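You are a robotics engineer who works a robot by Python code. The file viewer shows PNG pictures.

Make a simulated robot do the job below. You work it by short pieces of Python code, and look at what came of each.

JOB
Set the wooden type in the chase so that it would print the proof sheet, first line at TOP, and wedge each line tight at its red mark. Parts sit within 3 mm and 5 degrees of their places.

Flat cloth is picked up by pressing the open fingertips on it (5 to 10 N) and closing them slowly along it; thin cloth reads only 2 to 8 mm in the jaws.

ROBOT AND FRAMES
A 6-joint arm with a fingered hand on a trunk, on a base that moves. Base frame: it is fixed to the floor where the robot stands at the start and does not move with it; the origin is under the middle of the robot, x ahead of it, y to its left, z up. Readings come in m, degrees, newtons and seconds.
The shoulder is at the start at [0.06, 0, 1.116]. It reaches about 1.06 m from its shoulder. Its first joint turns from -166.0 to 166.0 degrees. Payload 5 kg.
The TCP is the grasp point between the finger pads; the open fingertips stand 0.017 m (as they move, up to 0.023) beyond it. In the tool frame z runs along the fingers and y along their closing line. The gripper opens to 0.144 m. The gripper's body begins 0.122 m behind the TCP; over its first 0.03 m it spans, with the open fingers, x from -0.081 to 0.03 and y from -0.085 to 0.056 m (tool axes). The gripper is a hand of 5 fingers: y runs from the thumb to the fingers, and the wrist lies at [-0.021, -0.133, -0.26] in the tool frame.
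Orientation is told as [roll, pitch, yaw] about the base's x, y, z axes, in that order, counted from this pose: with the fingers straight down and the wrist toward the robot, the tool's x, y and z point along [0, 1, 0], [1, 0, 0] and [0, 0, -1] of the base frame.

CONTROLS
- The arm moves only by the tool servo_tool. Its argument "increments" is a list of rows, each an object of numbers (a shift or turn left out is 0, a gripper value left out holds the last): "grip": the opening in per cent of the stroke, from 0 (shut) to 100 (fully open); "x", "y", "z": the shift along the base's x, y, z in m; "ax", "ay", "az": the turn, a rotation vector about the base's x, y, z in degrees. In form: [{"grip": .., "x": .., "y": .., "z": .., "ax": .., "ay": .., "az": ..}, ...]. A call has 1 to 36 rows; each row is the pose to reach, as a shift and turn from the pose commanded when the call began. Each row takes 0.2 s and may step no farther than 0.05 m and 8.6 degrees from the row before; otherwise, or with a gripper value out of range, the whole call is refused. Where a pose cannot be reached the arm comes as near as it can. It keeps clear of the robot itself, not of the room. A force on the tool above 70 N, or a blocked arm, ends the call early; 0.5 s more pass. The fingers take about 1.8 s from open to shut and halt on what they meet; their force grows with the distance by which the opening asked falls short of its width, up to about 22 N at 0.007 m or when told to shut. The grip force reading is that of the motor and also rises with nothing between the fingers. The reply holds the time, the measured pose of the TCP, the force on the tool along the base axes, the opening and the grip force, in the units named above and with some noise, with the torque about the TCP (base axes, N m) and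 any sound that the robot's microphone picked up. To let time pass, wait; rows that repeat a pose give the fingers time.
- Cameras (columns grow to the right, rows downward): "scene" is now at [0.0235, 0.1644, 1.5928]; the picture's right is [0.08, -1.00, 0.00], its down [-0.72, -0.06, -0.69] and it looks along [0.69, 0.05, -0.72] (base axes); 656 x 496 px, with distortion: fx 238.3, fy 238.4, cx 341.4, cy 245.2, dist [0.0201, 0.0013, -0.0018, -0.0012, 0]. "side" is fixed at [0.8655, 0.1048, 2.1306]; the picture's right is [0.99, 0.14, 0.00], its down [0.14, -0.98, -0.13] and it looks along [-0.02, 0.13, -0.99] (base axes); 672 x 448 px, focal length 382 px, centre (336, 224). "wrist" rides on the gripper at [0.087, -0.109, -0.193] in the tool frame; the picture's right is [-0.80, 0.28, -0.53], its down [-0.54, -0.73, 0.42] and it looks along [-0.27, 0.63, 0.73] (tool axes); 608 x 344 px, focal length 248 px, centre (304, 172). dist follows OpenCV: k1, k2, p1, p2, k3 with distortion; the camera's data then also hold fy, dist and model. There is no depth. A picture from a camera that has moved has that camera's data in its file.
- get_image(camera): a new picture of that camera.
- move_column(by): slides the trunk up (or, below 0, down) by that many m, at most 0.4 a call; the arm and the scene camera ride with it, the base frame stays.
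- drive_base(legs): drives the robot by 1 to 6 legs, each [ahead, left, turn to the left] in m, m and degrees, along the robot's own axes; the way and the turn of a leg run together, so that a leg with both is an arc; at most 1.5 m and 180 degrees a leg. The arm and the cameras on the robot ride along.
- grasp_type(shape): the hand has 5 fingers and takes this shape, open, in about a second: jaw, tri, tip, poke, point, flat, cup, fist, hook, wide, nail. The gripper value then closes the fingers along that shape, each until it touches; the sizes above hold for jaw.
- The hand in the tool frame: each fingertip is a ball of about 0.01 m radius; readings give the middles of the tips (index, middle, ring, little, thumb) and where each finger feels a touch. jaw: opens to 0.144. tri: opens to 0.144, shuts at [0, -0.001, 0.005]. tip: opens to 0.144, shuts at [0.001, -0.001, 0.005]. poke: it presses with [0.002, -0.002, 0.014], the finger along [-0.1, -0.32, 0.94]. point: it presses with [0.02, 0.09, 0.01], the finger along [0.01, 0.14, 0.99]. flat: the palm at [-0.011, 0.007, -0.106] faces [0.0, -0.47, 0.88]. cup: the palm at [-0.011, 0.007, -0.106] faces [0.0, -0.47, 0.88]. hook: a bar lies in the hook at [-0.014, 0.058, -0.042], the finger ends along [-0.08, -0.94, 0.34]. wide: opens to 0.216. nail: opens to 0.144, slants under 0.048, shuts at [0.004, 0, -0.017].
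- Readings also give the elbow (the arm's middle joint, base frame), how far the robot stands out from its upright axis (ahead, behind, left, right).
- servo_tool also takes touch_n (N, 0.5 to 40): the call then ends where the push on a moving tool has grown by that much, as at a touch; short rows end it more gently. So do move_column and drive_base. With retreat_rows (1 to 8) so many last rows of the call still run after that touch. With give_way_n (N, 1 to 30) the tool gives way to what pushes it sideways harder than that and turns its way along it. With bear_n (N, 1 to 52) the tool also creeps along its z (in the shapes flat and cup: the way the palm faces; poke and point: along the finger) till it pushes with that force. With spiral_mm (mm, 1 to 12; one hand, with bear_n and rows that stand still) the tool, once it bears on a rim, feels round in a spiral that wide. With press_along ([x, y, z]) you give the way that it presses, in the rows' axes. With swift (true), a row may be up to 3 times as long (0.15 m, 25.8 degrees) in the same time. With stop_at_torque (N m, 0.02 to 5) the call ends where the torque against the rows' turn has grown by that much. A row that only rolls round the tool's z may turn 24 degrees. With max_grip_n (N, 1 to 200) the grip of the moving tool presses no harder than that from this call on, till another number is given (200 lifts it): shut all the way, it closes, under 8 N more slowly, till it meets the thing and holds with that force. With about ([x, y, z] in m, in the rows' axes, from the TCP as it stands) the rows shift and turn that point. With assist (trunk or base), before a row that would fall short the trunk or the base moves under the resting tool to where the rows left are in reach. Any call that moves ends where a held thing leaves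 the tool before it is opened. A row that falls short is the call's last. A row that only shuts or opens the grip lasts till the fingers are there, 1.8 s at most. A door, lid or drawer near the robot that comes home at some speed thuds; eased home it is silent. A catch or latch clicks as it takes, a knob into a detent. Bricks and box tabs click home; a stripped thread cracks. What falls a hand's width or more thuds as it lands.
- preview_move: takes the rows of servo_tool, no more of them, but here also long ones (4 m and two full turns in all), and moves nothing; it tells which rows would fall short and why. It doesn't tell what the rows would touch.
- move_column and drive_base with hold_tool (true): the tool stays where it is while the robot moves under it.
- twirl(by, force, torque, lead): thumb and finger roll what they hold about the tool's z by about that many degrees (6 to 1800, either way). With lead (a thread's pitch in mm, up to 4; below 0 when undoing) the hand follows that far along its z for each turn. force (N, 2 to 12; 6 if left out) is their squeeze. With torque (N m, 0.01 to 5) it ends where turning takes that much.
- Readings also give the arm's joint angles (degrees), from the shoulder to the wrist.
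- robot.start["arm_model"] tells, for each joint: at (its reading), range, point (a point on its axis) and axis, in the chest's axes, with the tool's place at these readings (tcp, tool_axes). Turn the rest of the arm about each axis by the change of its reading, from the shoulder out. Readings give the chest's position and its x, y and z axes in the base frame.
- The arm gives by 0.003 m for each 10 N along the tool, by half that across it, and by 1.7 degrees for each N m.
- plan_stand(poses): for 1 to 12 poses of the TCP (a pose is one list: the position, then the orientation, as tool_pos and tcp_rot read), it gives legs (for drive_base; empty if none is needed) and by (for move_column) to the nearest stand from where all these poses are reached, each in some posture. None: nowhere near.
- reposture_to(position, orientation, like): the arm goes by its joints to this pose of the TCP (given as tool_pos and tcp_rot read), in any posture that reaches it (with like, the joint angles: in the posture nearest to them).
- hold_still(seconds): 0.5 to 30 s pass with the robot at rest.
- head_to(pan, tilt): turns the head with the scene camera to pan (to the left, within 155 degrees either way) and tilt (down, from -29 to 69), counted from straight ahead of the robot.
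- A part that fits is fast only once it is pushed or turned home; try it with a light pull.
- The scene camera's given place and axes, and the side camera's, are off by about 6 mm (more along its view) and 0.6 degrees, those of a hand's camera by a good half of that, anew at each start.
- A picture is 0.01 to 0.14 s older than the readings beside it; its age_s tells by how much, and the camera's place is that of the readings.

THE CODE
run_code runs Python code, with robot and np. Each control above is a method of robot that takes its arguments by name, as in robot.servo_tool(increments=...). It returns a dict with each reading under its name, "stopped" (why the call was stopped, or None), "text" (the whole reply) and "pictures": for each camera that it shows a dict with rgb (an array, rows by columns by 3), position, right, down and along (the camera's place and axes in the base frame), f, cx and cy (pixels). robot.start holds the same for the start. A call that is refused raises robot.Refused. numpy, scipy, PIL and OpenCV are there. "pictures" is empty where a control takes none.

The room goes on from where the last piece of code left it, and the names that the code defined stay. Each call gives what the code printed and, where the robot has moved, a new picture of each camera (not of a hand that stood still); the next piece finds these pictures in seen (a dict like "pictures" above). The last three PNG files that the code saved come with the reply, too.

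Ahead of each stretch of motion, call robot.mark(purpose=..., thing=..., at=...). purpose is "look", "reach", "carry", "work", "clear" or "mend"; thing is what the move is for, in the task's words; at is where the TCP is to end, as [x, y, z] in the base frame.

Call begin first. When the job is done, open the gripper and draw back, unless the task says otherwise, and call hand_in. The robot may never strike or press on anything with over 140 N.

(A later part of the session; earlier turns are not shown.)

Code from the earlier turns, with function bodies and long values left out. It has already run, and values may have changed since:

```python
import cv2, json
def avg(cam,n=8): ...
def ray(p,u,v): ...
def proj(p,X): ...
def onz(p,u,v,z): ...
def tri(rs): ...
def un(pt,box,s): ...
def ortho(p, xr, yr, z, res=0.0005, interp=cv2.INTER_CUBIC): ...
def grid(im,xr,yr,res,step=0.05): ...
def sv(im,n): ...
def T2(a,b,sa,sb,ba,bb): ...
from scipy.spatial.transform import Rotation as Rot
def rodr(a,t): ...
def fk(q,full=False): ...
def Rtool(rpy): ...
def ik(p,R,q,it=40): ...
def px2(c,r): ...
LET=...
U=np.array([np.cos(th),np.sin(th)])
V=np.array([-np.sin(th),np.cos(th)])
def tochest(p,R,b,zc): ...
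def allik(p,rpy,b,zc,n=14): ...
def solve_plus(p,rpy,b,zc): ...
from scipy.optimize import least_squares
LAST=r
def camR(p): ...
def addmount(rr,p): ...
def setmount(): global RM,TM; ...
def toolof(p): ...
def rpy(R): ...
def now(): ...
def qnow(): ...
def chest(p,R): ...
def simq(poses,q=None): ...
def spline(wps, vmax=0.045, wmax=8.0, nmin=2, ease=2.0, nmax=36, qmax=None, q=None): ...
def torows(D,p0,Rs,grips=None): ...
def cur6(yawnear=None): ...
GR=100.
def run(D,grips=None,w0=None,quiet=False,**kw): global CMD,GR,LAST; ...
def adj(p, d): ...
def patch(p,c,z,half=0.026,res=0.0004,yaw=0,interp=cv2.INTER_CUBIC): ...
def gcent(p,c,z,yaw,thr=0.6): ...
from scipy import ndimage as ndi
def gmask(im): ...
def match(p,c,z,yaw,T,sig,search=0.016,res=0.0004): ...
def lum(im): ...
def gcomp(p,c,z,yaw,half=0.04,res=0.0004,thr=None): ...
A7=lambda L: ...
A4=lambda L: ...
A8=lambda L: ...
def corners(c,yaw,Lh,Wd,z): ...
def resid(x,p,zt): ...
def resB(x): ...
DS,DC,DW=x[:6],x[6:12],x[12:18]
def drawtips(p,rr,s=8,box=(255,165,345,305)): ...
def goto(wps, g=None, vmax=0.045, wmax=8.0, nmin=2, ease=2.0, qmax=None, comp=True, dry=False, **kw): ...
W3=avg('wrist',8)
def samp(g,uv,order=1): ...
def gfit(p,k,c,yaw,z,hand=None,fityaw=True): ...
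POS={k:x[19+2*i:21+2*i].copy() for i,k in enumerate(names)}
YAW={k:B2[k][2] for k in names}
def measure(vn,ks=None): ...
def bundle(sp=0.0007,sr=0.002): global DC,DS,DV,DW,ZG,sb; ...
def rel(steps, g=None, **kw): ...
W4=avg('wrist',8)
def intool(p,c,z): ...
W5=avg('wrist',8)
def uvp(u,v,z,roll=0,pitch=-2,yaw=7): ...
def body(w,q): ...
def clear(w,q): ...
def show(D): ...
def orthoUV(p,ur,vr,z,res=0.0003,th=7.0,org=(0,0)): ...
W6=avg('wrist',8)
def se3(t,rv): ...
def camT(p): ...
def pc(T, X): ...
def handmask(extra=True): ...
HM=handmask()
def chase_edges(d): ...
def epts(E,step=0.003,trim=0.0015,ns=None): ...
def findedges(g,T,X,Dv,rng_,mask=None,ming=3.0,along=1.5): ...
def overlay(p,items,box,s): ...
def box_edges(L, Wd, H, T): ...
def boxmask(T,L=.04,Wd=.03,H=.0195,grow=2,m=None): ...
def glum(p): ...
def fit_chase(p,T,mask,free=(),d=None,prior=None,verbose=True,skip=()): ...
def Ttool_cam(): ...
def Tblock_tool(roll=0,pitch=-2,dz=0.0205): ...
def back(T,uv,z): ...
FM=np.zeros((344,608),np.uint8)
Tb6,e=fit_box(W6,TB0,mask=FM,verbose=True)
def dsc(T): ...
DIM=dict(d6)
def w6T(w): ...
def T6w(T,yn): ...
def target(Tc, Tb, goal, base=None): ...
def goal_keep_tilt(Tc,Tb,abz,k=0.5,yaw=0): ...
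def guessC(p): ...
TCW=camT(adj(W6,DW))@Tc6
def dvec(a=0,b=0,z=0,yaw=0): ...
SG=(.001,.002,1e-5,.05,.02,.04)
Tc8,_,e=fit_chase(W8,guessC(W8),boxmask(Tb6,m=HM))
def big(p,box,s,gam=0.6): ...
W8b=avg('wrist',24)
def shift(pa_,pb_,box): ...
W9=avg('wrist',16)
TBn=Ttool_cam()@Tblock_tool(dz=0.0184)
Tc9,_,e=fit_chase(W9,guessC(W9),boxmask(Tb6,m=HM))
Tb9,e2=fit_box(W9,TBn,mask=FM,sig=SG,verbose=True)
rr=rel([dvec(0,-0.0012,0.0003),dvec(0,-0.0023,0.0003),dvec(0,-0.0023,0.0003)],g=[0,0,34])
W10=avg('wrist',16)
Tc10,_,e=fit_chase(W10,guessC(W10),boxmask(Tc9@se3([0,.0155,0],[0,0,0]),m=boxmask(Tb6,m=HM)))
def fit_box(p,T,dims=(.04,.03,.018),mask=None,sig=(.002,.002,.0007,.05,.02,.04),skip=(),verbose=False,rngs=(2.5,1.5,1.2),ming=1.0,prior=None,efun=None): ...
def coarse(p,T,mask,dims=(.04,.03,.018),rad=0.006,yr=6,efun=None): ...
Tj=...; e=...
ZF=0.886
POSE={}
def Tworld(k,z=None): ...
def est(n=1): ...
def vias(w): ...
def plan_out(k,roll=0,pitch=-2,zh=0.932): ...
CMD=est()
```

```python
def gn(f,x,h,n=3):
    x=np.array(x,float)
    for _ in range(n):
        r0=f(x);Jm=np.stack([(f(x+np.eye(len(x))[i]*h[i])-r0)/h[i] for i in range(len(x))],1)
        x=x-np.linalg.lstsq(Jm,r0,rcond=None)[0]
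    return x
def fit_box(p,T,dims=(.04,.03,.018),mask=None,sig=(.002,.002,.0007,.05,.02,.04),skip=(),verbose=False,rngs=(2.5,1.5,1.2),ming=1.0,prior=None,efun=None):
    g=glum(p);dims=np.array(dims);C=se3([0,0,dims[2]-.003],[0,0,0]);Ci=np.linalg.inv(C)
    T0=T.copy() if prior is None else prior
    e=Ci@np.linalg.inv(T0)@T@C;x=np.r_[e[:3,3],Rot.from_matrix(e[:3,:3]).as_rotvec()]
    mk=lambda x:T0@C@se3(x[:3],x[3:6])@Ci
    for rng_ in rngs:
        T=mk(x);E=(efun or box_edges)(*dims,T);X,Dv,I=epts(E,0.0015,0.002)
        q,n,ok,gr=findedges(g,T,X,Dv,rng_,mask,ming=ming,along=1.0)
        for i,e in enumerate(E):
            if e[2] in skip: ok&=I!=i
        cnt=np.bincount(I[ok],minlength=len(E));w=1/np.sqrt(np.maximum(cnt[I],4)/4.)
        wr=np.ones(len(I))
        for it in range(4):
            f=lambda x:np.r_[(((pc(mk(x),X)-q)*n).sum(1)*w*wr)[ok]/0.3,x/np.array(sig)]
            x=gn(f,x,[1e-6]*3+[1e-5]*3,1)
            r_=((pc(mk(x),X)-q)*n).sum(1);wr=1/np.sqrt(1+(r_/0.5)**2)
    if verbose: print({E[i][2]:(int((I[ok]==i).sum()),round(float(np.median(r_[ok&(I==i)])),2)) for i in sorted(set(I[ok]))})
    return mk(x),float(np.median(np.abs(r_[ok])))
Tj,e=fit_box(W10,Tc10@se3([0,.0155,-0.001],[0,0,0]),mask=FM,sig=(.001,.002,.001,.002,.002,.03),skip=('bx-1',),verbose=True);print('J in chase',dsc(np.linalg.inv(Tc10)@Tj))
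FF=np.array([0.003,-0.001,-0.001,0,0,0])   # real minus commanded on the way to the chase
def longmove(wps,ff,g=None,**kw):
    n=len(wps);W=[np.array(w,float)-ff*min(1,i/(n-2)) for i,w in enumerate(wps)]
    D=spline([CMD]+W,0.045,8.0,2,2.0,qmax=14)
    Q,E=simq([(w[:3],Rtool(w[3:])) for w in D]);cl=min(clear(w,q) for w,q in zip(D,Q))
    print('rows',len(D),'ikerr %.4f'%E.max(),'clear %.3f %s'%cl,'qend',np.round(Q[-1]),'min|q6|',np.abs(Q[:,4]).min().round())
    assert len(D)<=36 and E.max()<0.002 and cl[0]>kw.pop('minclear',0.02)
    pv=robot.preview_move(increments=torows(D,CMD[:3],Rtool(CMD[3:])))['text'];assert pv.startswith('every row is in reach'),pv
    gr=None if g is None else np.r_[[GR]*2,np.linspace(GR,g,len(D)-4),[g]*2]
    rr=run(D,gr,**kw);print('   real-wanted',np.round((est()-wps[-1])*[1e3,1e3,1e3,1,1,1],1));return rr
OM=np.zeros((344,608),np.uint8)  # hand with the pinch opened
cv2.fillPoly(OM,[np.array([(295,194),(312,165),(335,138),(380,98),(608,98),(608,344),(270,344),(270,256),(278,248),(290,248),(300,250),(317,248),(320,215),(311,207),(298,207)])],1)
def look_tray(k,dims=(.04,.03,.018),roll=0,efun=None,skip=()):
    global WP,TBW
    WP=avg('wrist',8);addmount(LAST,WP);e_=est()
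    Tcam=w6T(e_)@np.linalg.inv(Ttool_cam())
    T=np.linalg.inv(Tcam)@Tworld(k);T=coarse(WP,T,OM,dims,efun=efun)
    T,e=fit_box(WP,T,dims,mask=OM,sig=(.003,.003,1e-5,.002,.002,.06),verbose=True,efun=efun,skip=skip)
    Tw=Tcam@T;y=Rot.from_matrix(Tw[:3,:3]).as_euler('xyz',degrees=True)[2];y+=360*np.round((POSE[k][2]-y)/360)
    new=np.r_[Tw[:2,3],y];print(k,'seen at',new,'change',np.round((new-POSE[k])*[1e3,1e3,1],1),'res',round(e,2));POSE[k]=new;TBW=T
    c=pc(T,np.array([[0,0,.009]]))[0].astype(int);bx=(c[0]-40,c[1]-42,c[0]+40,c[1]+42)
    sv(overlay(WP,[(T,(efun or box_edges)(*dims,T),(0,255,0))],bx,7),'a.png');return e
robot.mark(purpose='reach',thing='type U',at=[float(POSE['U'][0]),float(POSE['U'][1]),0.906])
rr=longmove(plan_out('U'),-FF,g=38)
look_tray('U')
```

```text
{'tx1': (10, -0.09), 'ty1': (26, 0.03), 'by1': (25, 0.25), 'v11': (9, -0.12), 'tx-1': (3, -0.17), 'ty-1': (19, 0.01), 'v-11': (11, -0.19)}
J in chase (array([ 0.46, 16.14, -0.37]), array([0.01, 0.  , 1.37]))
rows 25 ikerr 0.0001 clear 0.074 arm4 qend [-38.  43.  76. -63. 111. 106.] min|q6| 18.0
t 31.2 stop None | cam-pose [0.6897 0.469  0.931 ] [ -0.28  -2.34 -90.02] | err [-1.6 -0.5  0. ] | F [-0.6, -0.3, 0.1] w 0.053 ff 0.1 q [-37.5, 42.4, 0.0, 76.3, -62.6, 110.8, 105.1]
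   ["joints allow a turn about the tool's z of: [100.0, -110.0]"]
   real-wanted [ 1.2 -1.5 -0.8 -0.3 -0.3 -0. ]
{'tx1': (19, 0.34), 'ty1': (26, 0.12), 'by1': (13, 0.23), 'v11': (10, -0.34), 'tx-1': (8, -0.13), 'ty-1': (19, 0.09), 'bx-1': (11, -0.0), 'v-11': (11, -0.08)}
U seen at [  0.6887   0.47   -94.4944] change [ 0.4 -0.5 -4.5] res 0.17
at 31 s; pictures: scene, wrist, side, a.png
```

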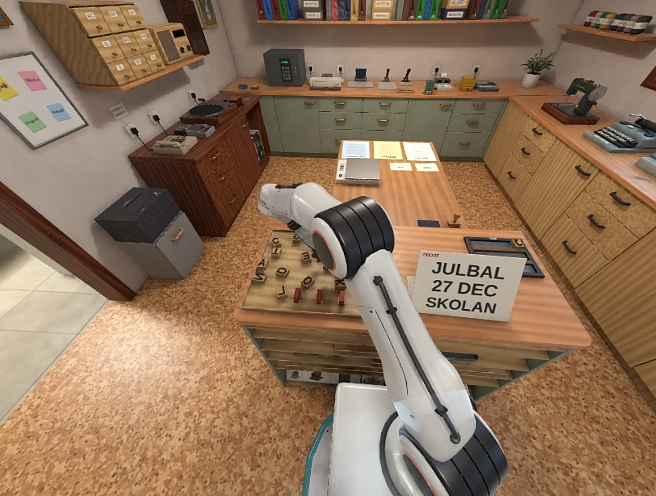

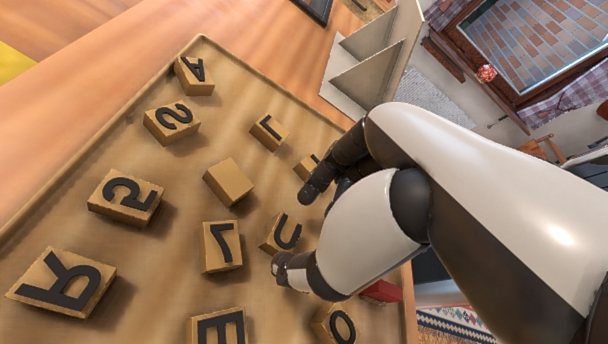

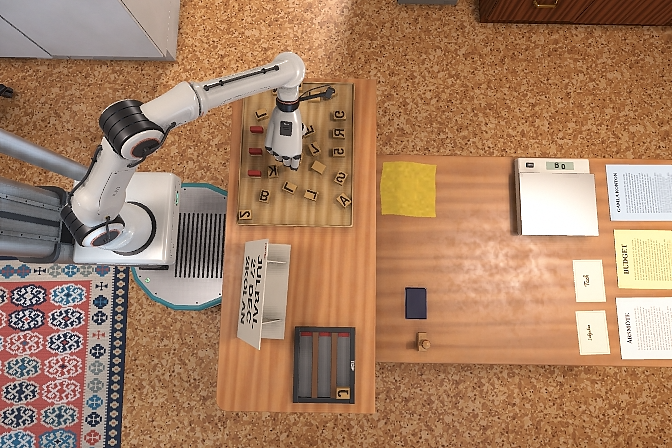

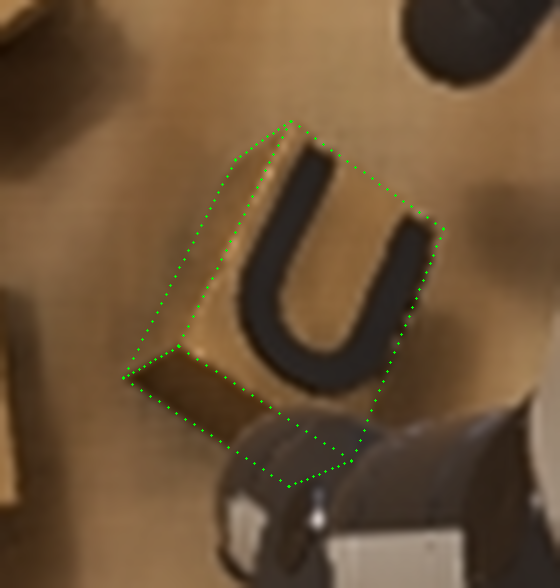

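```python
def glyphpx(p):
    f=p['rgb'].astype(float);return ((f[...,2]/(f[...,0]+1)>0.5)&(lum(p['rgb'])<72))
def topmask(T,dims,shrink=0.0005):
    L,Wd,H=dims;X=np.array([[a*(L/2-shrink),b_*(Wd/2-shrink),z] for a in(1,-1) for b_ in(1,-1) for z in(H,H+.0015)])
    mm=np.zeros((344,608),np.uint8);cv2.fillConvexPoly(mm,cv2.convexHull(np.round(pc(T,X)*16).astype(np.int32)),1,shift=4);return mm
_fe=findedges
GM=None
def findedges(g,T,X,Dv,rng_,mask=None,ming=3.0,along=1.5):
    q,n,ok,gr=_fe(g,T,X,Dv,rng_,mask,ming,along)
    if GM is not None:
        for s_ in(-1.3,0,1.3): ok&=samp(GM,q+n*s_)<0.4
    return q,n,ok,gr
def fit_type(p,T,dims=(.04,.03,.018),**kw):
    global GM
    GM=(glyphpx(p)&(topmask(T,dims,-0.001)>0)).astype(float)
    try: return fit_box(p,T,dims,**kw)
    finally: GM=None
def rect(p,T,z,ha=0.026,hb=0.021,res=0.0002):
    a=np.arange(ha,-ha-1e-9,-res);b_=np.arange(hb,-hb-1e-9,-res);A,B=np.meshgrid(a,b_,indexing='ij')
    uv=pc(T,np.c_[A.ravel(),B.ravel(),np.full(A.size,z)]).astype(np.float32)
    return cv2.remap(p['rgb'],uv[:,0].reshape(A.shape),uv[:,1].reshape(A.shape),cv2.INTER_CUBIC),A,B
def gbox(p,T,H=0.018):
    im,A,B=rect(p,T,H+0.0006);g=lum(im);m=(np.abs(A)<.0195)&(np.abs(B)<.0148)
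    lo=np.percentile(g[m],8);hi=np.percentile(g[m],65);mm=m&(g<lo+0.4*(hi-lo))
    lab,n=ndi.label(mm);mm=lab==(np.bincount(lab.ravel())[1:].argmax()+1)
    G=ndi.gaussian_filter(g,2.5);gy,gx=np.gradient(G);ed=ndi.binary_dilation(mm,iterations=3)&~ndi.binary_erosion(mm,iterations=3)&(np.abs(A)<.018)
    an=(np.degrees(np.arctan2(gy,gx))[ed]+45)%90-45;w=np.hypot(gx,gy)[ed]**2;mu=0
    for _ in range(20): ww=w*np.exp(-.5*((an-mu)/4)**2);mu=(ww*an).sum()/ww.sum()
    return np.round(np.array([A[mm].max()+A[mm].min(),B[mm].max()+B[mm].min()])*500,2),np.round(np.array([np.ptp(A[mm]),np.ptp(B[mm])])*1e3,1),round(-mu,2),round(ww.sum()/w.sum(),2)
def rectshow(p,T,H=0.018,L=.04,Wd=.03):
    im,A,B=rect(p,T,H,res=0.0001);im=(255*(im/255.)**.7).astype(np.uint8)
    m=((np.abs(np.abs(A)-L/2)<.00006)&(np.abs(B)<=Wd/2)|(np.abs(np.abs(B)-Wd/2)<.00006)&(np.abs(A)<=L/2))&((np.round((A+B)*1e4)%8)<3);im[m]=(0,255,0);return im
T,e=fit_type(WP,TBW,mask=OM,sig=(.003,.003,1e-5,.002,.002,.06),verbose=True);print(dsc(np.linalg.inv(TBW)@T),gbox(WP,T),gbox(WP,TBW))
print('J',gbox(W10,Tj),gbox(W9,Tb9))
Tcam=w6T(est())@np.linalg.inv(Ttool_cam());tl=[rectshow(WP,T)]
for k in('S','A2','L3','sp','7'):
    Tk=coarse(WP,np.linalg.inv(Tcam)@Tworld(k),OM);Tk,e=fit_type(WP,Tk,mask=OM,sig=(.003,.003,1e-5,.002,.002,.06))
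    Tw=Tcam@Tk;y=Rot.from_matrix(Tw[:3,:3]).as_euler('xyz',degrees=True)[2];print(k,POSE[k],Tw[:2,3],y,e,gbox(WP,Tk) if k!='sp' else '');POSE[k]=np.r_[Tw[:2,3],y];tl.append(rectshow(WP,Tk))
sv(np.vstack([np.hstack(tl[:3]),np.hstack(tl[3:])]),'a.png')
```

```text
{'tx1': (16, -0.22), 'ty1': (26, 0.09), 'by1': (13, 0.18), 'v11': (10, -0.4), 'tx-1': (8, -0.11), 'ty-1': (4, 0.16), 'bx-1': (11, 0.01), 'v-11': (11, -0.09)}
(array([ 0.01,  0.04, -0.  ]), array([-0.01,  0.03,  0.07])) (array([ 1.2, -1.6]), array([34.4, 26.4]), np.float32(-0.75), np.float32(0.35)) (array([ 1.2, -1.6]), array([34.4, 26.4]), np.float32(-0.66), np.float32(0.35))
J (array([ 1.3, -0.6]), array([36.2, 20.4]), np.float32(-6.21), np.float32(0.24)) (array([ 1.2, -0.9]), array([36.4, 20.6]), np.float32(6.84), np.float32(0.23))
S [ 0.8403  0.4245 70.    ] [0.8402 0.422 ] 68.95598246012328 0.197244078552 (array([-1.3, -0.6]), array([34.2, 25.6]), np.float32(-6.82), np.float32(0.11))
A2 [  0.8607   0.3497 140.    ] [0.8602 0.3491] 141.12341059505545 0.22588739301760108 (array([-1.9,  1.2]), array([35. , 24.8]), np.float32(1.04), np.float32(0.12))
L3 [  0.7523   0.3533 170.    ] [0.7523 0.3528] 170.72099485423743 0.2077418825230931 (array([0. , 1.5]), array([32.8, 24.6]), np.float32(-1.2), np.float32(0.58))
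sp [  0.7627   0.4485 -22.    ] [0.7632 0.4473] -21.77125033314523 0.2912540317826863 
7 [  0.7399   0.5093 -55.8552] [0.7406 0.5081] -56.149281112319656 0.2286709839997991 (array([ 0. , -0.6]), array([34. , 20.8]), np.float32(-0.18), np.float32(0.34))
at 31 s; pictures: a.png
```

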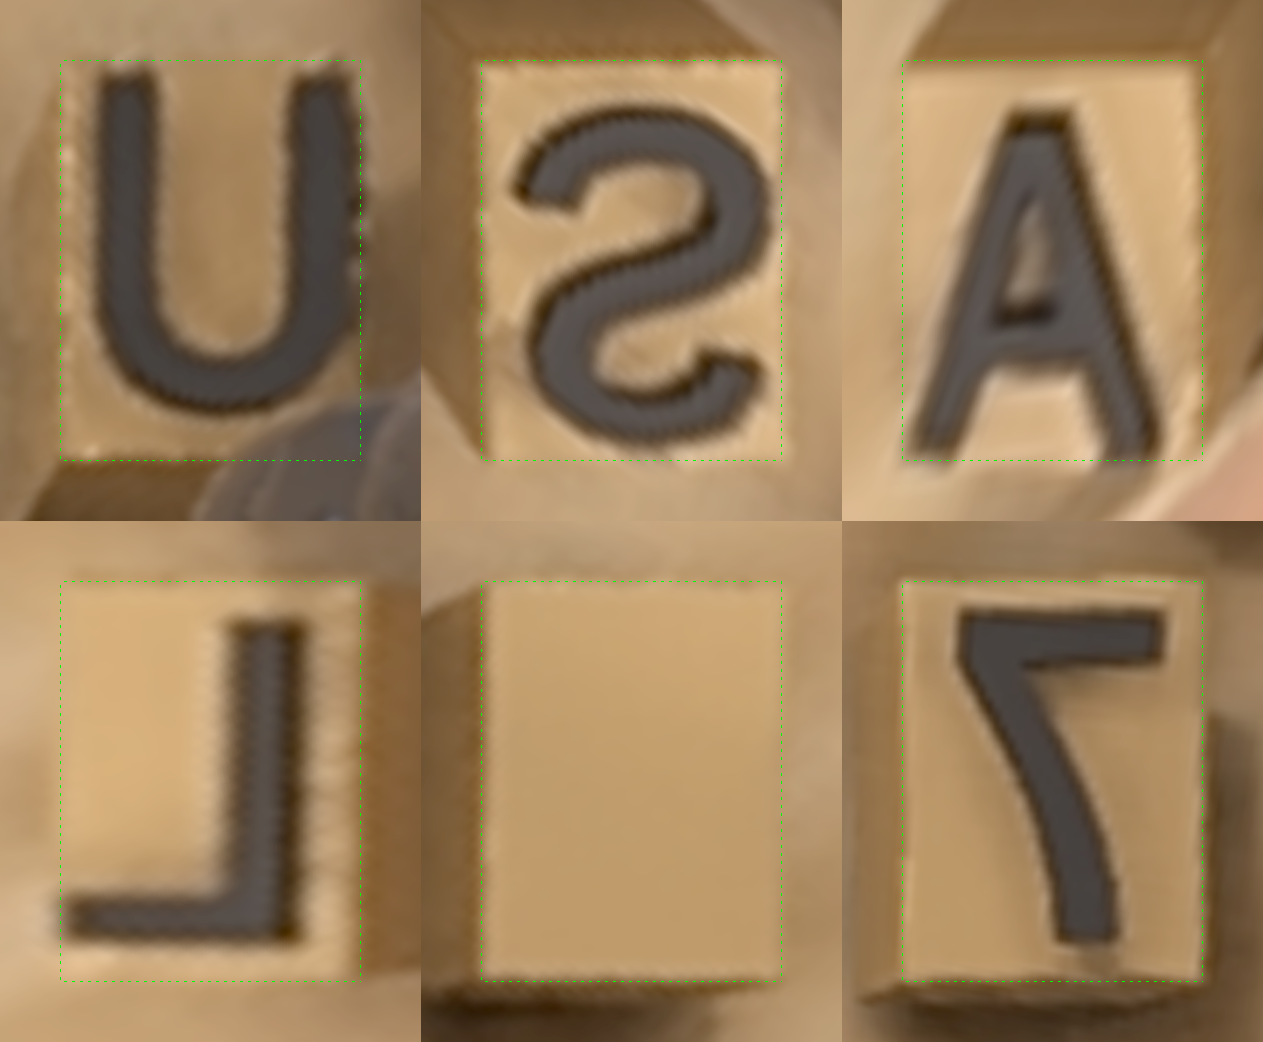

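```python
POSE['S'][2]=-111.0
rowsA=[];rb=[]
for nm,p,ks_,msk in(('WP',WP,['U','S','A2','L3','7'],OM),('W3',W3,['J','L1','D','N','A1','E','O','K'],OM),('W4',W4,['L1','D','N','A1','E','O','K'],OM)):
    Tcam=camT(adj(p,DW))
    for k in ks_:
        out=[]
        Tk0=coarse(p,np.linalg.inv(Tcam)@Tworld(k),msk,rad=0.004,yr=2)
        for H in(.017,.018,.019,.020,.021):
            Tk,e=fit_type(p,Tk0,(.0395,.0295,H),mask=msk,sig=(.003,.003,1e-5,.002,.002,.06));out.append(round(e,2))
        Tk,e=fit_type(p,Tk0,(.0395,.0295,.019),mask=msk,sig=(.003,.003,1e-5,.002,.002,.06))
        cam=np.linalg.inv(Tk)[:3,3];sl=-cam[:2]/(cam[2]-.02);o=gbox(p,Tk,0.019)
        print(nm,k,out,np.round(sl,2),o[0],o[1]);
        if o[1][0]<36 and o[1][1]<28: rowsA+=list(sl);rb+=list(o[0])
rowsA=np.array(rowsA);print('glyph mid height',19.6+rowsA@rb/(rowsA@rowsA))
```

```text
WP U [0.2, 0.18, 0.24, 0.25, 0.27] [ 0.57 -0.36] [ 1.1 -1.7] [34.2 26.2]
WP S [0.3, 0.24, 0.18, 0.21, 0.25] [0.61 0.55] [1.2 0.7] [34.  25.4]
WP A2 [0.36, 0.24, 0.14, 0.27, 0.3] [-1.    0.62] [-1.8  1.1] [35.2 24.6]
WP L3 [0.25, 0.2, 0.13, 0.2, 0.22] [-0.07  1.09] [0.1 1.3] [32.6 24.6]
WP 7 [0.44, 0.36, 0.26, 0.19, 0.18] [ 0.21 -0.34] [ 0.1 -0.7] [33.8 20.6]
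W3 J [0.35, 0.31, 0.29, 0.3, 0.51] [ 0.56 -0.42] [ 1.3 -0.5] [35.  20.6]
W3 L1 [0.36, 0.21, 0.12, 0.16, 0.27] [-0.68 -0.51] [-1.6 -0.8] [34.4 22.8]
W3 D [0.37, 0.24, 0.16, 0.29, 0.4] [0.64 0.14] [ 1.3 -0.8] [34.6 27.2]
W3 N [0.35, 0.43, 0.41, 0.34, 0.38] [ 0.33 -0.18] [-3.  -0.3] [32.8 29. ]
W3 A1 [0.37, 0.38, 0.33, 0.25, 0.23] [ 0.11 -0.26] [ 0.3 -0.4] [33.4 25.2]
W3 E [0.3, 0.28, 0.16, 0.18, 0.35] [-0.12 -1.04] [-0.3 -1.5] [32.6 26.6]
W3 O [0.22, 0.19, 0.17, 0.2, 0.26] [ 0.46 -1.05] [ 0.6 -1.5] [33.2 26.6]
W3 K [0.23, 0.18, 0.11, 0.18, 0.21] [-1.61  0.48] [-1.9  0.5] [35.  24.6]
W4 L1 [0.5, 0.29, 0.13, 0.15, 0.21] [-0.75 -0.57] [-1.9 -1. ] [35. 24.]
W4 D [0.43, 0.31, 0.14, 0.3, 0.35] [0.7  0.16] [ 1.1 -1.2] [34.2 27.2]
W4 N [0.48, 0.39, 0.29, 0.28, 0.25] [ 0.34 -0.18] [ 0.9 -1.3] [33.4 27. ]
W4 A1 [0.56, 0.56, 0.46, 0.3, 0.21] [ 0.14 -0.28] [ 0.2 -0.3] [33.6 25. ]
W4 E [0.54, 0.35, 0.23, 0.29, 0.51] [-0.12 -1.16] [-0.1 -1.7] [32.6 26.2]
W4 O [0.31, 0.23, 0.2, 0.22, 0.39] [ 0.53 -1.15] [ 0.5 -1.3] [33.4 27. ]
W4 K [0.25, 0.28, 0.31, 0.38, 0.48] [-1.83  0.37] [-1.6 -2.1] [35.6 25.4]
glyph mid height 20.95524623788025
at 31 s; pictures: none, as the robot has not moved
```

```python
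BD=(.0395,.0295,.019)
def look_tray(k,dims=BD,efun=None,skip=(),rad=0.005,yr=6):
    global WP,TBW,CMD
    WP=avg('wrist',8);addmount(LAST,WP);e_=est();CMD=e_
    Tcam=w6T(e_)@np.linalg.inv(Ttool_cam())
    T=np.linalg.inv(Tcam)@Tworld(k);T=coarse(WP,T,OM,dims,rad=rad,yr=yr,efun=efun)
    T,e=fit_type(WP,T,dims,mask=OM,sig=(.003,.003,1e-5,.002,.002,.06),efun=efun,skip=skip)
    Tw=Tcam@T;y=Rot.from_matrix(Tw[:3,:3]).as_euler('xyz',degrees=True)[2];y+=360*np.round((POSE[k][2]-y)/360)
    new=np.r_[Tw[:2,3],y];ch=(new-POSE[k])*[1e3,1e3,1];POSE[k]=new;TBW=T
    print(k,'seen at',new,'change',np.round(ch,1),'res',round(e,2),'glyph',gbox(WP,T,.0204) if k not in('sp','W1','W2','W3') else '')
    sv(rectshow(WP,T,dims[2],dims[0],dims[1]),'a.png');return e,ch
def grasp(k,z=0.9072,roll=0,pitch=-2,force=8,back=0.001):
    global CMD,GZ
    y=np.radians(POSE[k][2]);t=np.r_[POSE[k][:2]-back*np.array([np.cos(y),np.sin(y)]),z,roll,pitch,POSE[k][2]]
    d=t-CMD;fr=[(.6,.2),(1,.55),(1,.87),(1,1)]
    D=[CMD+d*np.r_[a,a,b_,a,a,a] for a,b_ in fr]+[t]
    rr=run(np.array(D),[GR]*4+[0],max_grip_n=force);GZ=0.5*(est()[2]+z)
    print('   at grasp real-wanted',np.round((est()-t)*[1e3,1e3,1e3,1,1,1],1));return rr
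A0=0.0008
def look_hand(p,roll=0,pitch=-2,dz=None,dims=BD,**kw):
    dz=GZ-ZF-0.001 if dz is None else dz
    Tn=Ttool_cam()@Tblock_tool(roll,pitch,dz)@se3([A0-0.0008,0,0],[0,0,0])
    T,e=fit_type(p,Tn,dims,mask=FM,sig=(.0004,.002,.0005,.03,.015,.04),**kw)
    print('in hand vs nominal',*dsc(np.linalg.inv(Tn)@T),'res',round(e,2));return T,e
look_tray('U')
rr=grasp('U')
WG=avg('wrist',8);Tb,e=look_hand(WG,verbose=True)
sv(overlay(WG,[(Tb,box_edges(*BD,Tb),(0,255,0))],(255,185,330,270),8),'b.png')
```

```text
U seen at [  0.6891   0.4704 -94.3147] change [0.5 0.4 0.2] res 0.22 glyph (array([ 0.3, -1.4]), array([34.2, 26.8]), np.float32(-0.63), np.float32(0.35))
t 33.8 stop None | cam-pose [0.6907 0.4724 0.9081] [ -0.07  -2.09 -94.03] | err [1.5 1.  0.9] | F [-0.2, -0.4, -1.0] w 0.0337 ff 8.0 q [-37.1, 45.6, 0.0, 74.4, -60.7, 110.8, 108.5]
   ['touch: [[0.0009, 0.0221, 0.0067], -, -, -, [-0.0007, -0.0194, 0.0049]]', "joints allow a turn about the tool's z of: [90.0, -110.0]"]
   at grasp real-wanted [ 0.9  0.7  0.4 -0.1 -0.1  0.2]
{'tx1': (3, -0.04), 'ty1': (24, 0.13), 'by1': (14, 0.1), 'v11': (10, -0.4), 'tx-1': (3, 0.05), 'ty-1': (2, 0.56), 'bx-1': (4, -0.03), 'v-11': (12, -0.11)}
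in hand vs nominal [-0.69 -0.65 -0.81] [-1.04 -0.08  0.51] res 0.16
at 34 s; pictures: scene, wrist, side, a.png, b.png
```

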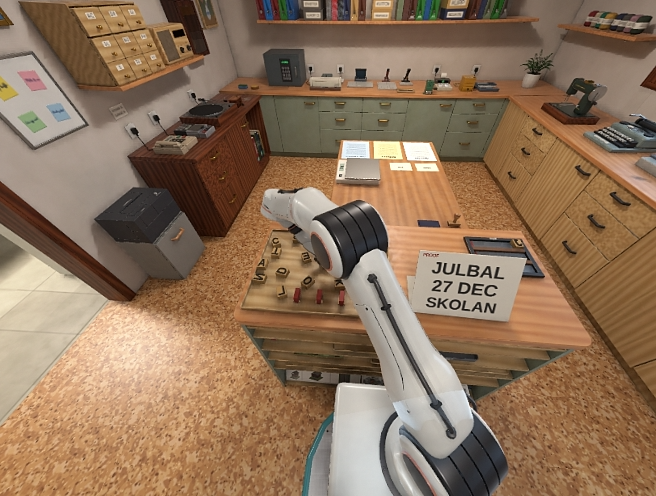

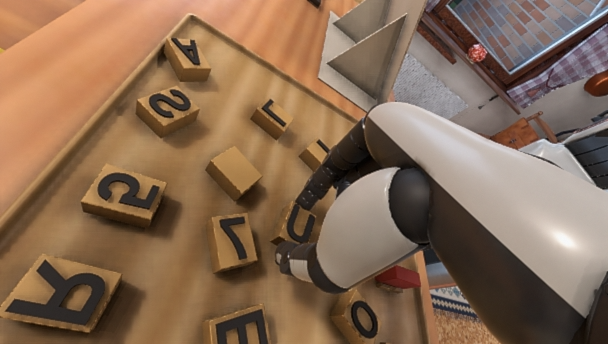

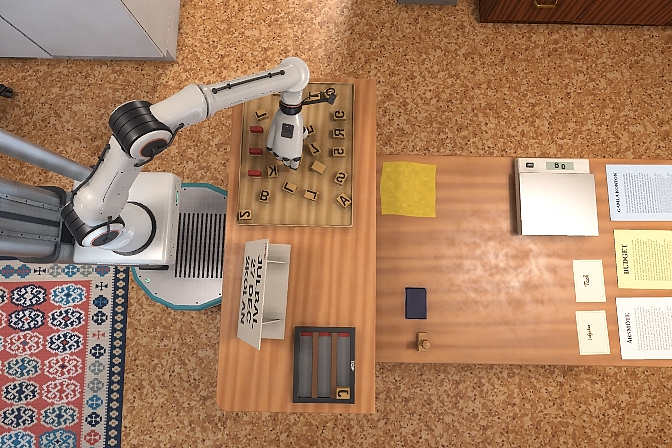

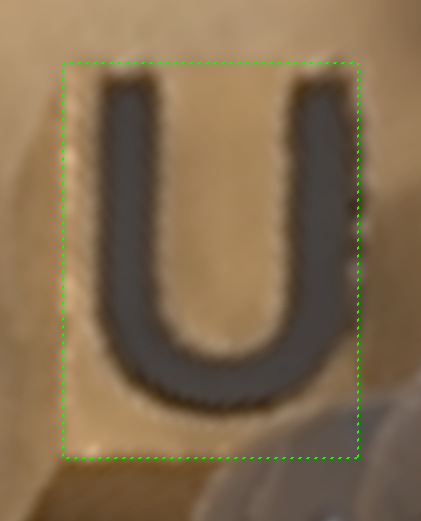

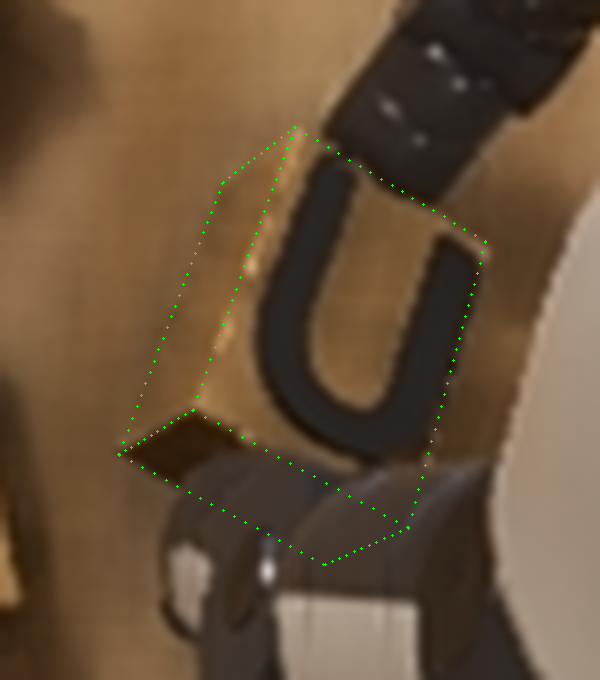

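```python
print(LAST['text'])
sv(np.hstack([big(W5,(262,150,362,300),6),big(WG,(262,150,362,300),6)]),'a.png')
print(shift(W5,WG,(280,250,325,275)),shift(W5,WG,(305,175,330,198)))
```

```text
time: 33.8
tool_pos: [0.6893, 0.4716, 0.9068]
tcp_rot: [-0.1, -2.0, -94.2]
contact_force: [-0.2, -0.4, -1.0]
wrist_torque: [0.01, -0.01, 0.01]
grip_width: 0.0337
finger_force: 8.0
shape: tip
fingertips: [[-0.0002, 0.0281, 0.0058], [-0.0116, -0.0059, -0.0744], [-0.0356, -0.0099, -0.0847], [-0.0513, -0.01, -0.0936], [-0.001, -0.0269, 0.0039]]
touch: [[0.0009, 0.0221, 0.0067], -, -, -, [-0.0007, -0.0194, 0.0049]]
joint angles: [-37.1, 45.6, 0.0, 74.4, -60.7, 110.8, 108.5]
elbow: [0.4083, 0.3537, 1.3363]
joints allow a turn about the tool's z of: [90.0, -110.0]
trunk travel left (down, up): [-0.525, 0.065]
robot x, y, heading: [0.1453, 0.1517, 7.1]
stands out: [0.707, 0.319, 0.452, 0.319]
chest position: [0.1477, 0.1541, 1.1154]
chest axes: [[0.9932, 0.1165, -0.0012], [-0.1165, 0.9932, -0.0015], [0.001, 0.0016, 1.0]]
head pan, tilt: [4.5, 46.4]
[-0.0317 -1.0062] [-2.6829  5.2011]
at 34 s; pictures: a.png
```

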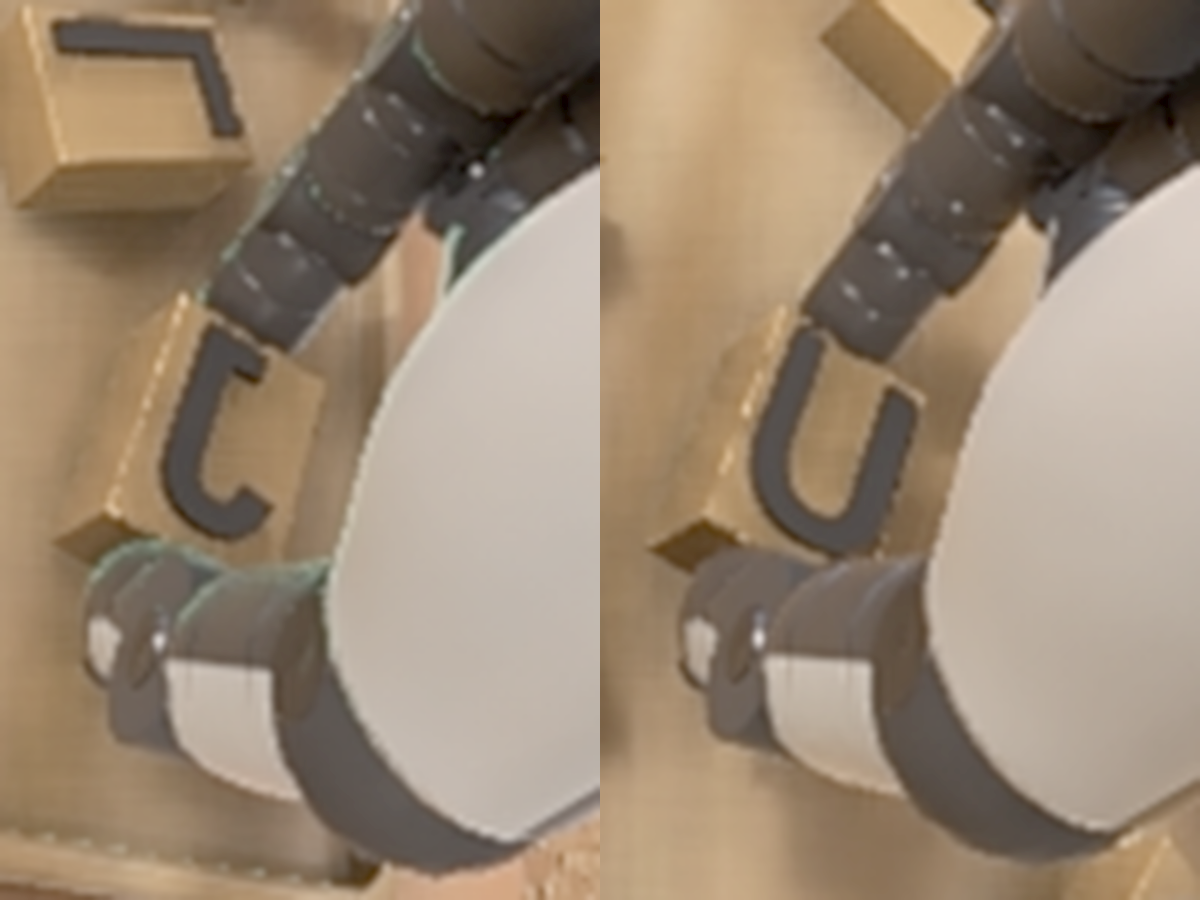

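```python
def slot(line,i,z=0.0,db=0.0,roll=0,pitch=-2):
    p=TCW[:3,3]+dvec(-0.058*line,0.0152+0.03*i+db,0)[:3];return np.r_[p[:2],z,roll,pitch,6.65]
robot.mark(purpose='carry',thing='type U',at=[float(a) for a in slot(0,1,0.912)[:3]])
rr=rel([[0,0,.008,0,0,0],[0,0,.02,0,0,0]])
WL=avg('wrist',8);Tb,e=look_hand(WL,verbose=True);print(shift(WG,WL,(286,212,308,240)),rr['fingertips'])
sv(np.hstack([big(WG,(262,180,332,270),8),big(WL,(262,180,332,270),8)]),'a.png')
```

```text
t 34.7 stop None | cam-pose [0.6897 0.4712 0.9282] [ -0.14  -2.03 -94.08] | err [ 0.5 -0.2  1. ] | F [-0.3, -0.1, 0.0] w 0.0337 ff 8.4 q [-37.1, 44.0, 0.0, 74.1, -62.0, 113.2, 106.5]
   ['touch: [[-0.0001, 0.021, 0.0057], -, -, -, [-0.0003, -0.0188, 0.0048]]', "joints allow a turn about the tool's z of: [90.0, -110.0]"]
{'tx1': (4, 0.84), 'ty1': (15, -0.13), 'by1': (14, -0.1), 'v11': (9, 0.03), 'tx-1': (2, 0.25), 'ty-1': (1, 0.38), 'bx-1': (4, -0.05), 'v-11': (12, 0.05)}
in hand vs nominal [-0.98 -0.55 -1.01] [ 2.56  0.15 -0.63] res 0.15
[0.148  0.0229] [[-0.0002, 0.0281, 0.0058], [-0.0126, -0.003, -0.0833], [-0.0352, -0.0071, -0.0922], [-0.052, -0.0076, -0.0996], [-0.001, -0.0269, 0.0039]]
at 35 s; pictures: scene, wrist, side, a.png
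```

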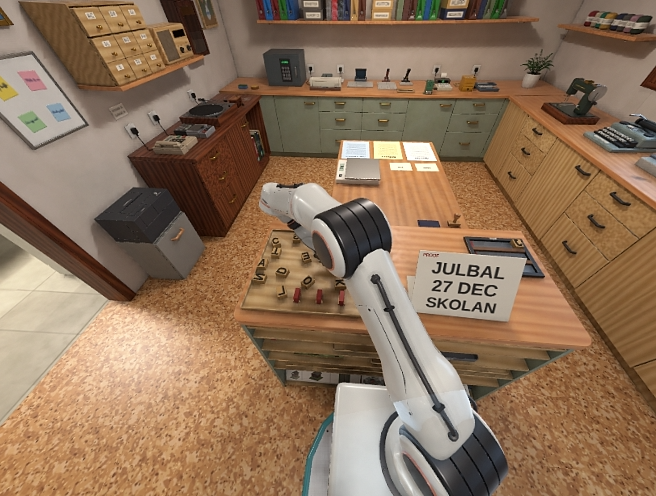

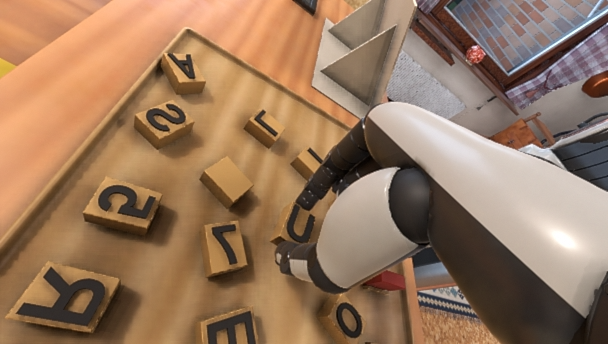

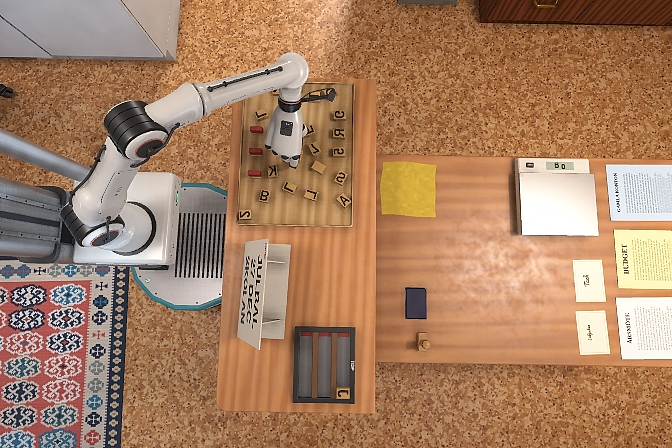

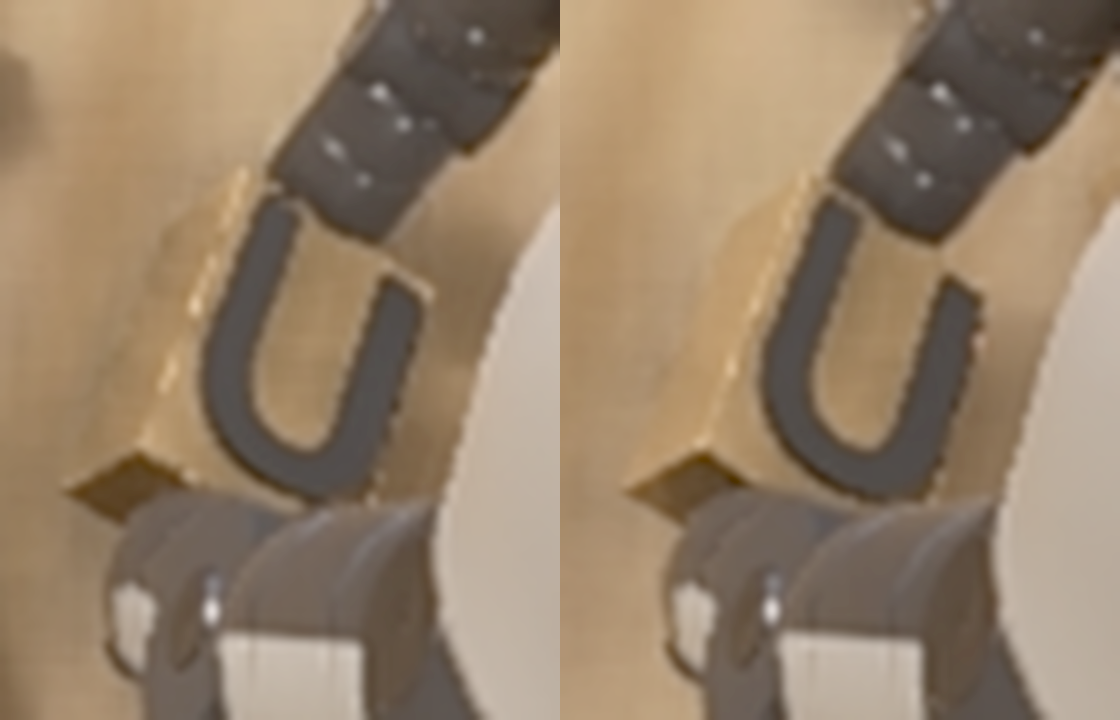

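```python
tl=[]
for nm,p,dz in(('J5',W5,.0192),('J6',W6,.0192),('J9',W9,.0187),('UG',WG,.0206),('UL',WL,.0206)):
    Tn=Ttool_cam()@Tblock_tool(0,-2,dz)
    T,e=fit_type(p,Tn,BD,mask=FM,sig=(.002,.002,1e-5,.01,.01,.04),verbose=True)
    print(nm,*dsc(np.linalg.inv(Tn)@T),gbox(p,T,.0204));tl.append(rectshow(p,T,.019,.0395,.0295)[:,40:-40])
sv(np.hstack(tl[:2]+tl[3:]),'a.png')
Tcam=camT(adj(W4,DW));T=np.linalg.inv(Tcam)@Tworld('J');T,e=fit_type(W4,T,BD,mask=OM,sig=(.003,.003,1e-5,.002,.002,.06),verbose=True)
sv(np.hstack([rectshow(W4,T,.019,.0395,.0295),rectshow(WP,TBW,.019,.0395,.0295)]),'b.png')
```

```text
{'ty1': (26, 0.27), 'by1': (13, -0.15), 'v11': (12, 0.16), 'tx-1': (4, 0.08), 'ty-1': (20, -0.18), 'bx-1': (4, -0.02), 'v-11': (12, -0.05)}
J5 [-0.23  0.4   0.  ] [-0.7  -0.63  1.28] (array([1.3, 0.1]), array([36.2, 21. ]), np.float32(4.24), np.float32(0.24))
{'ty1': (25, 0.2), 'by1': (26, 0.13), 'v11': (12, -0.06), 'tx-1': (4, 0.07), 'ty-1': (15, -0.1), 'bx-1': (4, -0.11), 'v-11': (12, -0.17)}
J6 [-0.3   0.59  0.  ] [-0.16 -0.26  0.73] (array([ 0.3, -0.3]), array([38.2, 20.6]), np.float32(-5.65), np.float32(0.25))
{'ty1': (26, 0.04), 'by1': (26, -0.08), 'v11': (12, 0.08), 'tx-1': (4, -0.05), 'bx-1': (4, 0.33), 'v-11': (12, -0.05)}
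J9 [-0.32  0.9   0.  ] [-0.01  0.01  1.68] (array([ 0.9, -0.5]), array([37. , 20.2]), np.float32(6.73), np.float32(0.24))
{'tx1': (2, -0.08), 'ty1': (25, 0.24), 'by1': (14, 0.07), 'v11': (10, -0.43), 'tx-1': (3, 0.01), 'ty-1': (2, 0.41), 'bx-1': (4, -0.14), 'v-11': (12, -0.12)}
UG [-1.14 -0.25  0.  ] [-0.42 -0.05  0.39] (array([ 0.9, -1.3]), array([37., 27.]), np.float32(-1.86), np.float32(0.25))
{'ty1': (15, -0.42), 'by1': (14, 0.05), 'v11': (9, -0.07), 'tx-1': (2, 0.2), 'ty-1': (2, 0.72), 'bx-1': (4, -0.01), 'v-11': (12, 0.15)}
UL [-1.08 -0.68  0.  ] [ 0.74 -0.02 -0.24] (array([-0.2, -0.4]), array([34. , 26.8]), np.float32(-6.09), np.float32(0.28))
{'tx1': (8, -0.16), 'ty1': (26, 0.44), 'by1': (24, -0.28), 'v11': (8, 0.1), 'tx-1': (19, 0.34), 'ty-1': (24, -0.04), 'bx-1': (10, -0.04), 'v-11': (12, 0.0)}
at 35 s; pictures: a.png, b.png
```

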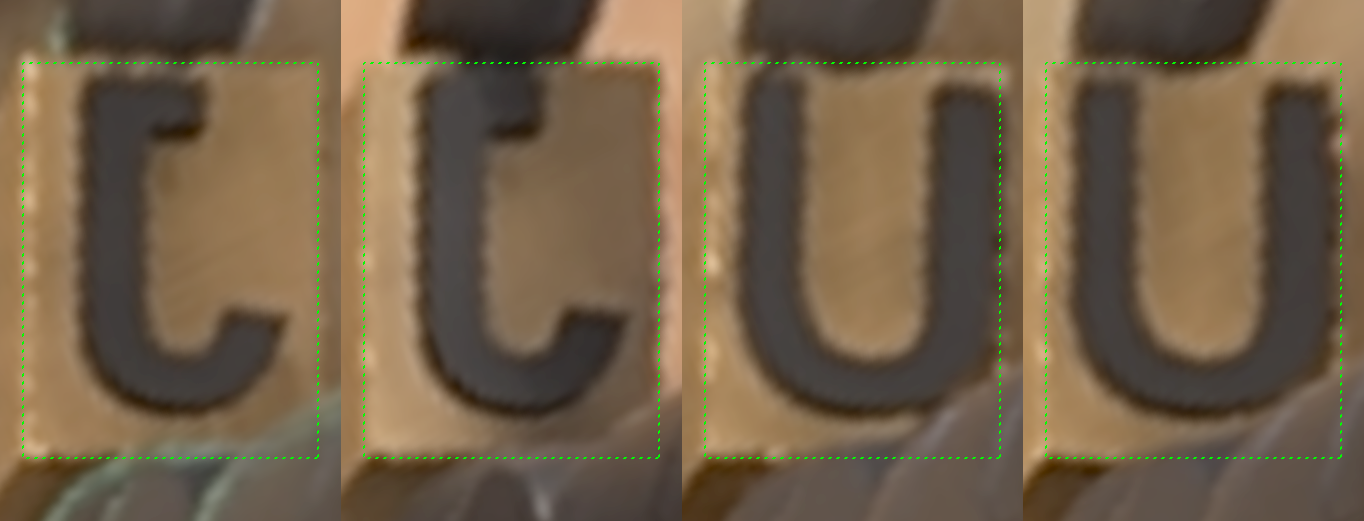

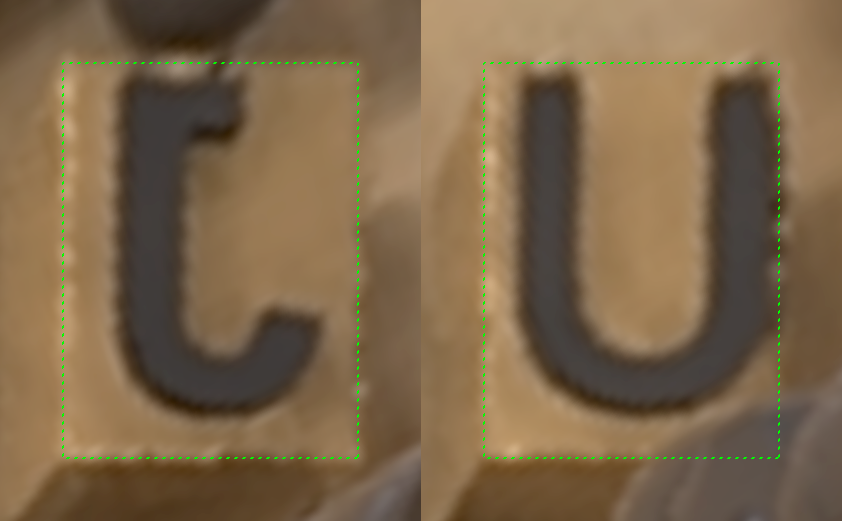

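```python
TCW=se3([0.9381,-0.2612,0.8877],[0,0,np.radians(6.67)])
PLACED={(0,0):[0.0003,0.0159,0.0]}
def plan_in(line,i,roll=0,pitch=-2,lift=0.03,zh=0.9255,db=0.005):
    w=slot(line,i,zh,db,roll,pitch);w[:2]-=0.0008*U;v=vias(CMD)[::-1]
    v[1][3:5]=w[3:5];near=w+dvec(0,0.035,0.022)
    W=([CMD+[0,0,lift,0,0,0]] if lift else [])+[v[0]]
    if (v[1][:2]-near[:2])@V>0.05: W.append(v[1])
    return W+[near,w]
def placedmask(Tc,m):
    for (l,i),(a,b_,y) in PLACED.items(): m=boxmask(Tc@se3([a,b_,-0.001],[0,0,y]),H=.022,m=m)
    return m
def look_chase(roll=0,pitch=-2,held=True,dims=BD,n=10,**kw):
    global WC,Tc,Tb,CMD
    WC=avg('wrist',n);addmount(LAST,WC);CMD=est()
    T0=np.linalg.inv(w6T(CMD)@np.linalg.inv(Ttool_cam()))@TCW
    m=placedmask(T0,boxmask(Ttool_cam()@Tblock_tool(roll,pitch,.02),H=.022,m=HM if held else HM|OM))
    Tc,_,e=fit_chase(WC,T0,m,verbose=False,prior=T0@se3([0,0,0],np.radians([-.15,.3,0])),skip=('ir1','sn0'))
    Tw=w6T(CMD)@np.linalg.inv(Ttool_cam())@Tc
    print('chase res %.2f'%e,'vs known',*dsc(np.linalg.inv(TCW)@Tw))
    if held:
        Tb,e2=look_hand(WC,roll,pitch,dims=dims,**kw);print('held in chase',*dsc(np.linalg.inv(Tc)@Tb))
        sv(overlay(WC,[(Tb,box_edges(*dims,Tb),(0,255,0)),(Tc,chase_edges(DIM),(0,255,255))],(250,180,335,275),7),'a.png')
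CMD=est()
rr=longmove(plan_in(0,1,lift=0.012),FF)
look_chase(verbose=True)
```

```text
rows 24 ikerr 0.0001 clear 0.075 arm4 qend [ 42.  55.  55.  23.  52. -76.] min|q6| 18.0
t 40.6 stop None | cam-pose [ 0.9283 -0.2099  0.9259] [ 0.36 -1.87  6.13] | err [-0.2  0.6 -0.6] | F [0.2, 0.6, 0.6] w 0.0327 ff 8.3 q [41.6, 54.6, 0.0, 55.7, 22.5, 51.9, -75.3]
   ['touch: [[-0.0001, 0.0204, 0.0055], -, -, -, [-0.0001, -0.0197, 0.0049]]', "joints allow a turn about the tool's z of: [30.0, -20.0]"]
   real-wanted [-3.4  1.6  0.3  0.3  0.2 -0.5]
chase res 0.12 vs known [ 0.22 -0.54  0.35] [-0.58 -0.12 -0.08]
{'tx1': (5, 0.25), 'ty1': (26, -0.0), 'by1': (26, -0.25), 'v11': (12, 0.15), 'tx-1': (2, -0.02), 'ty-1': (2, 0.23), 'bx-1': (4, 0.19), 'v-11': (12, -0.01)}
in hand vs nominal [-1.59 -0.13 -1.3 ] [0.63 0.96 1.13] res 0.13
held in chase [-5.04 52.56 16.63] [1.52 1.22 0.68]
at 41 s; pictures: scene, wrist, side, a.png
```

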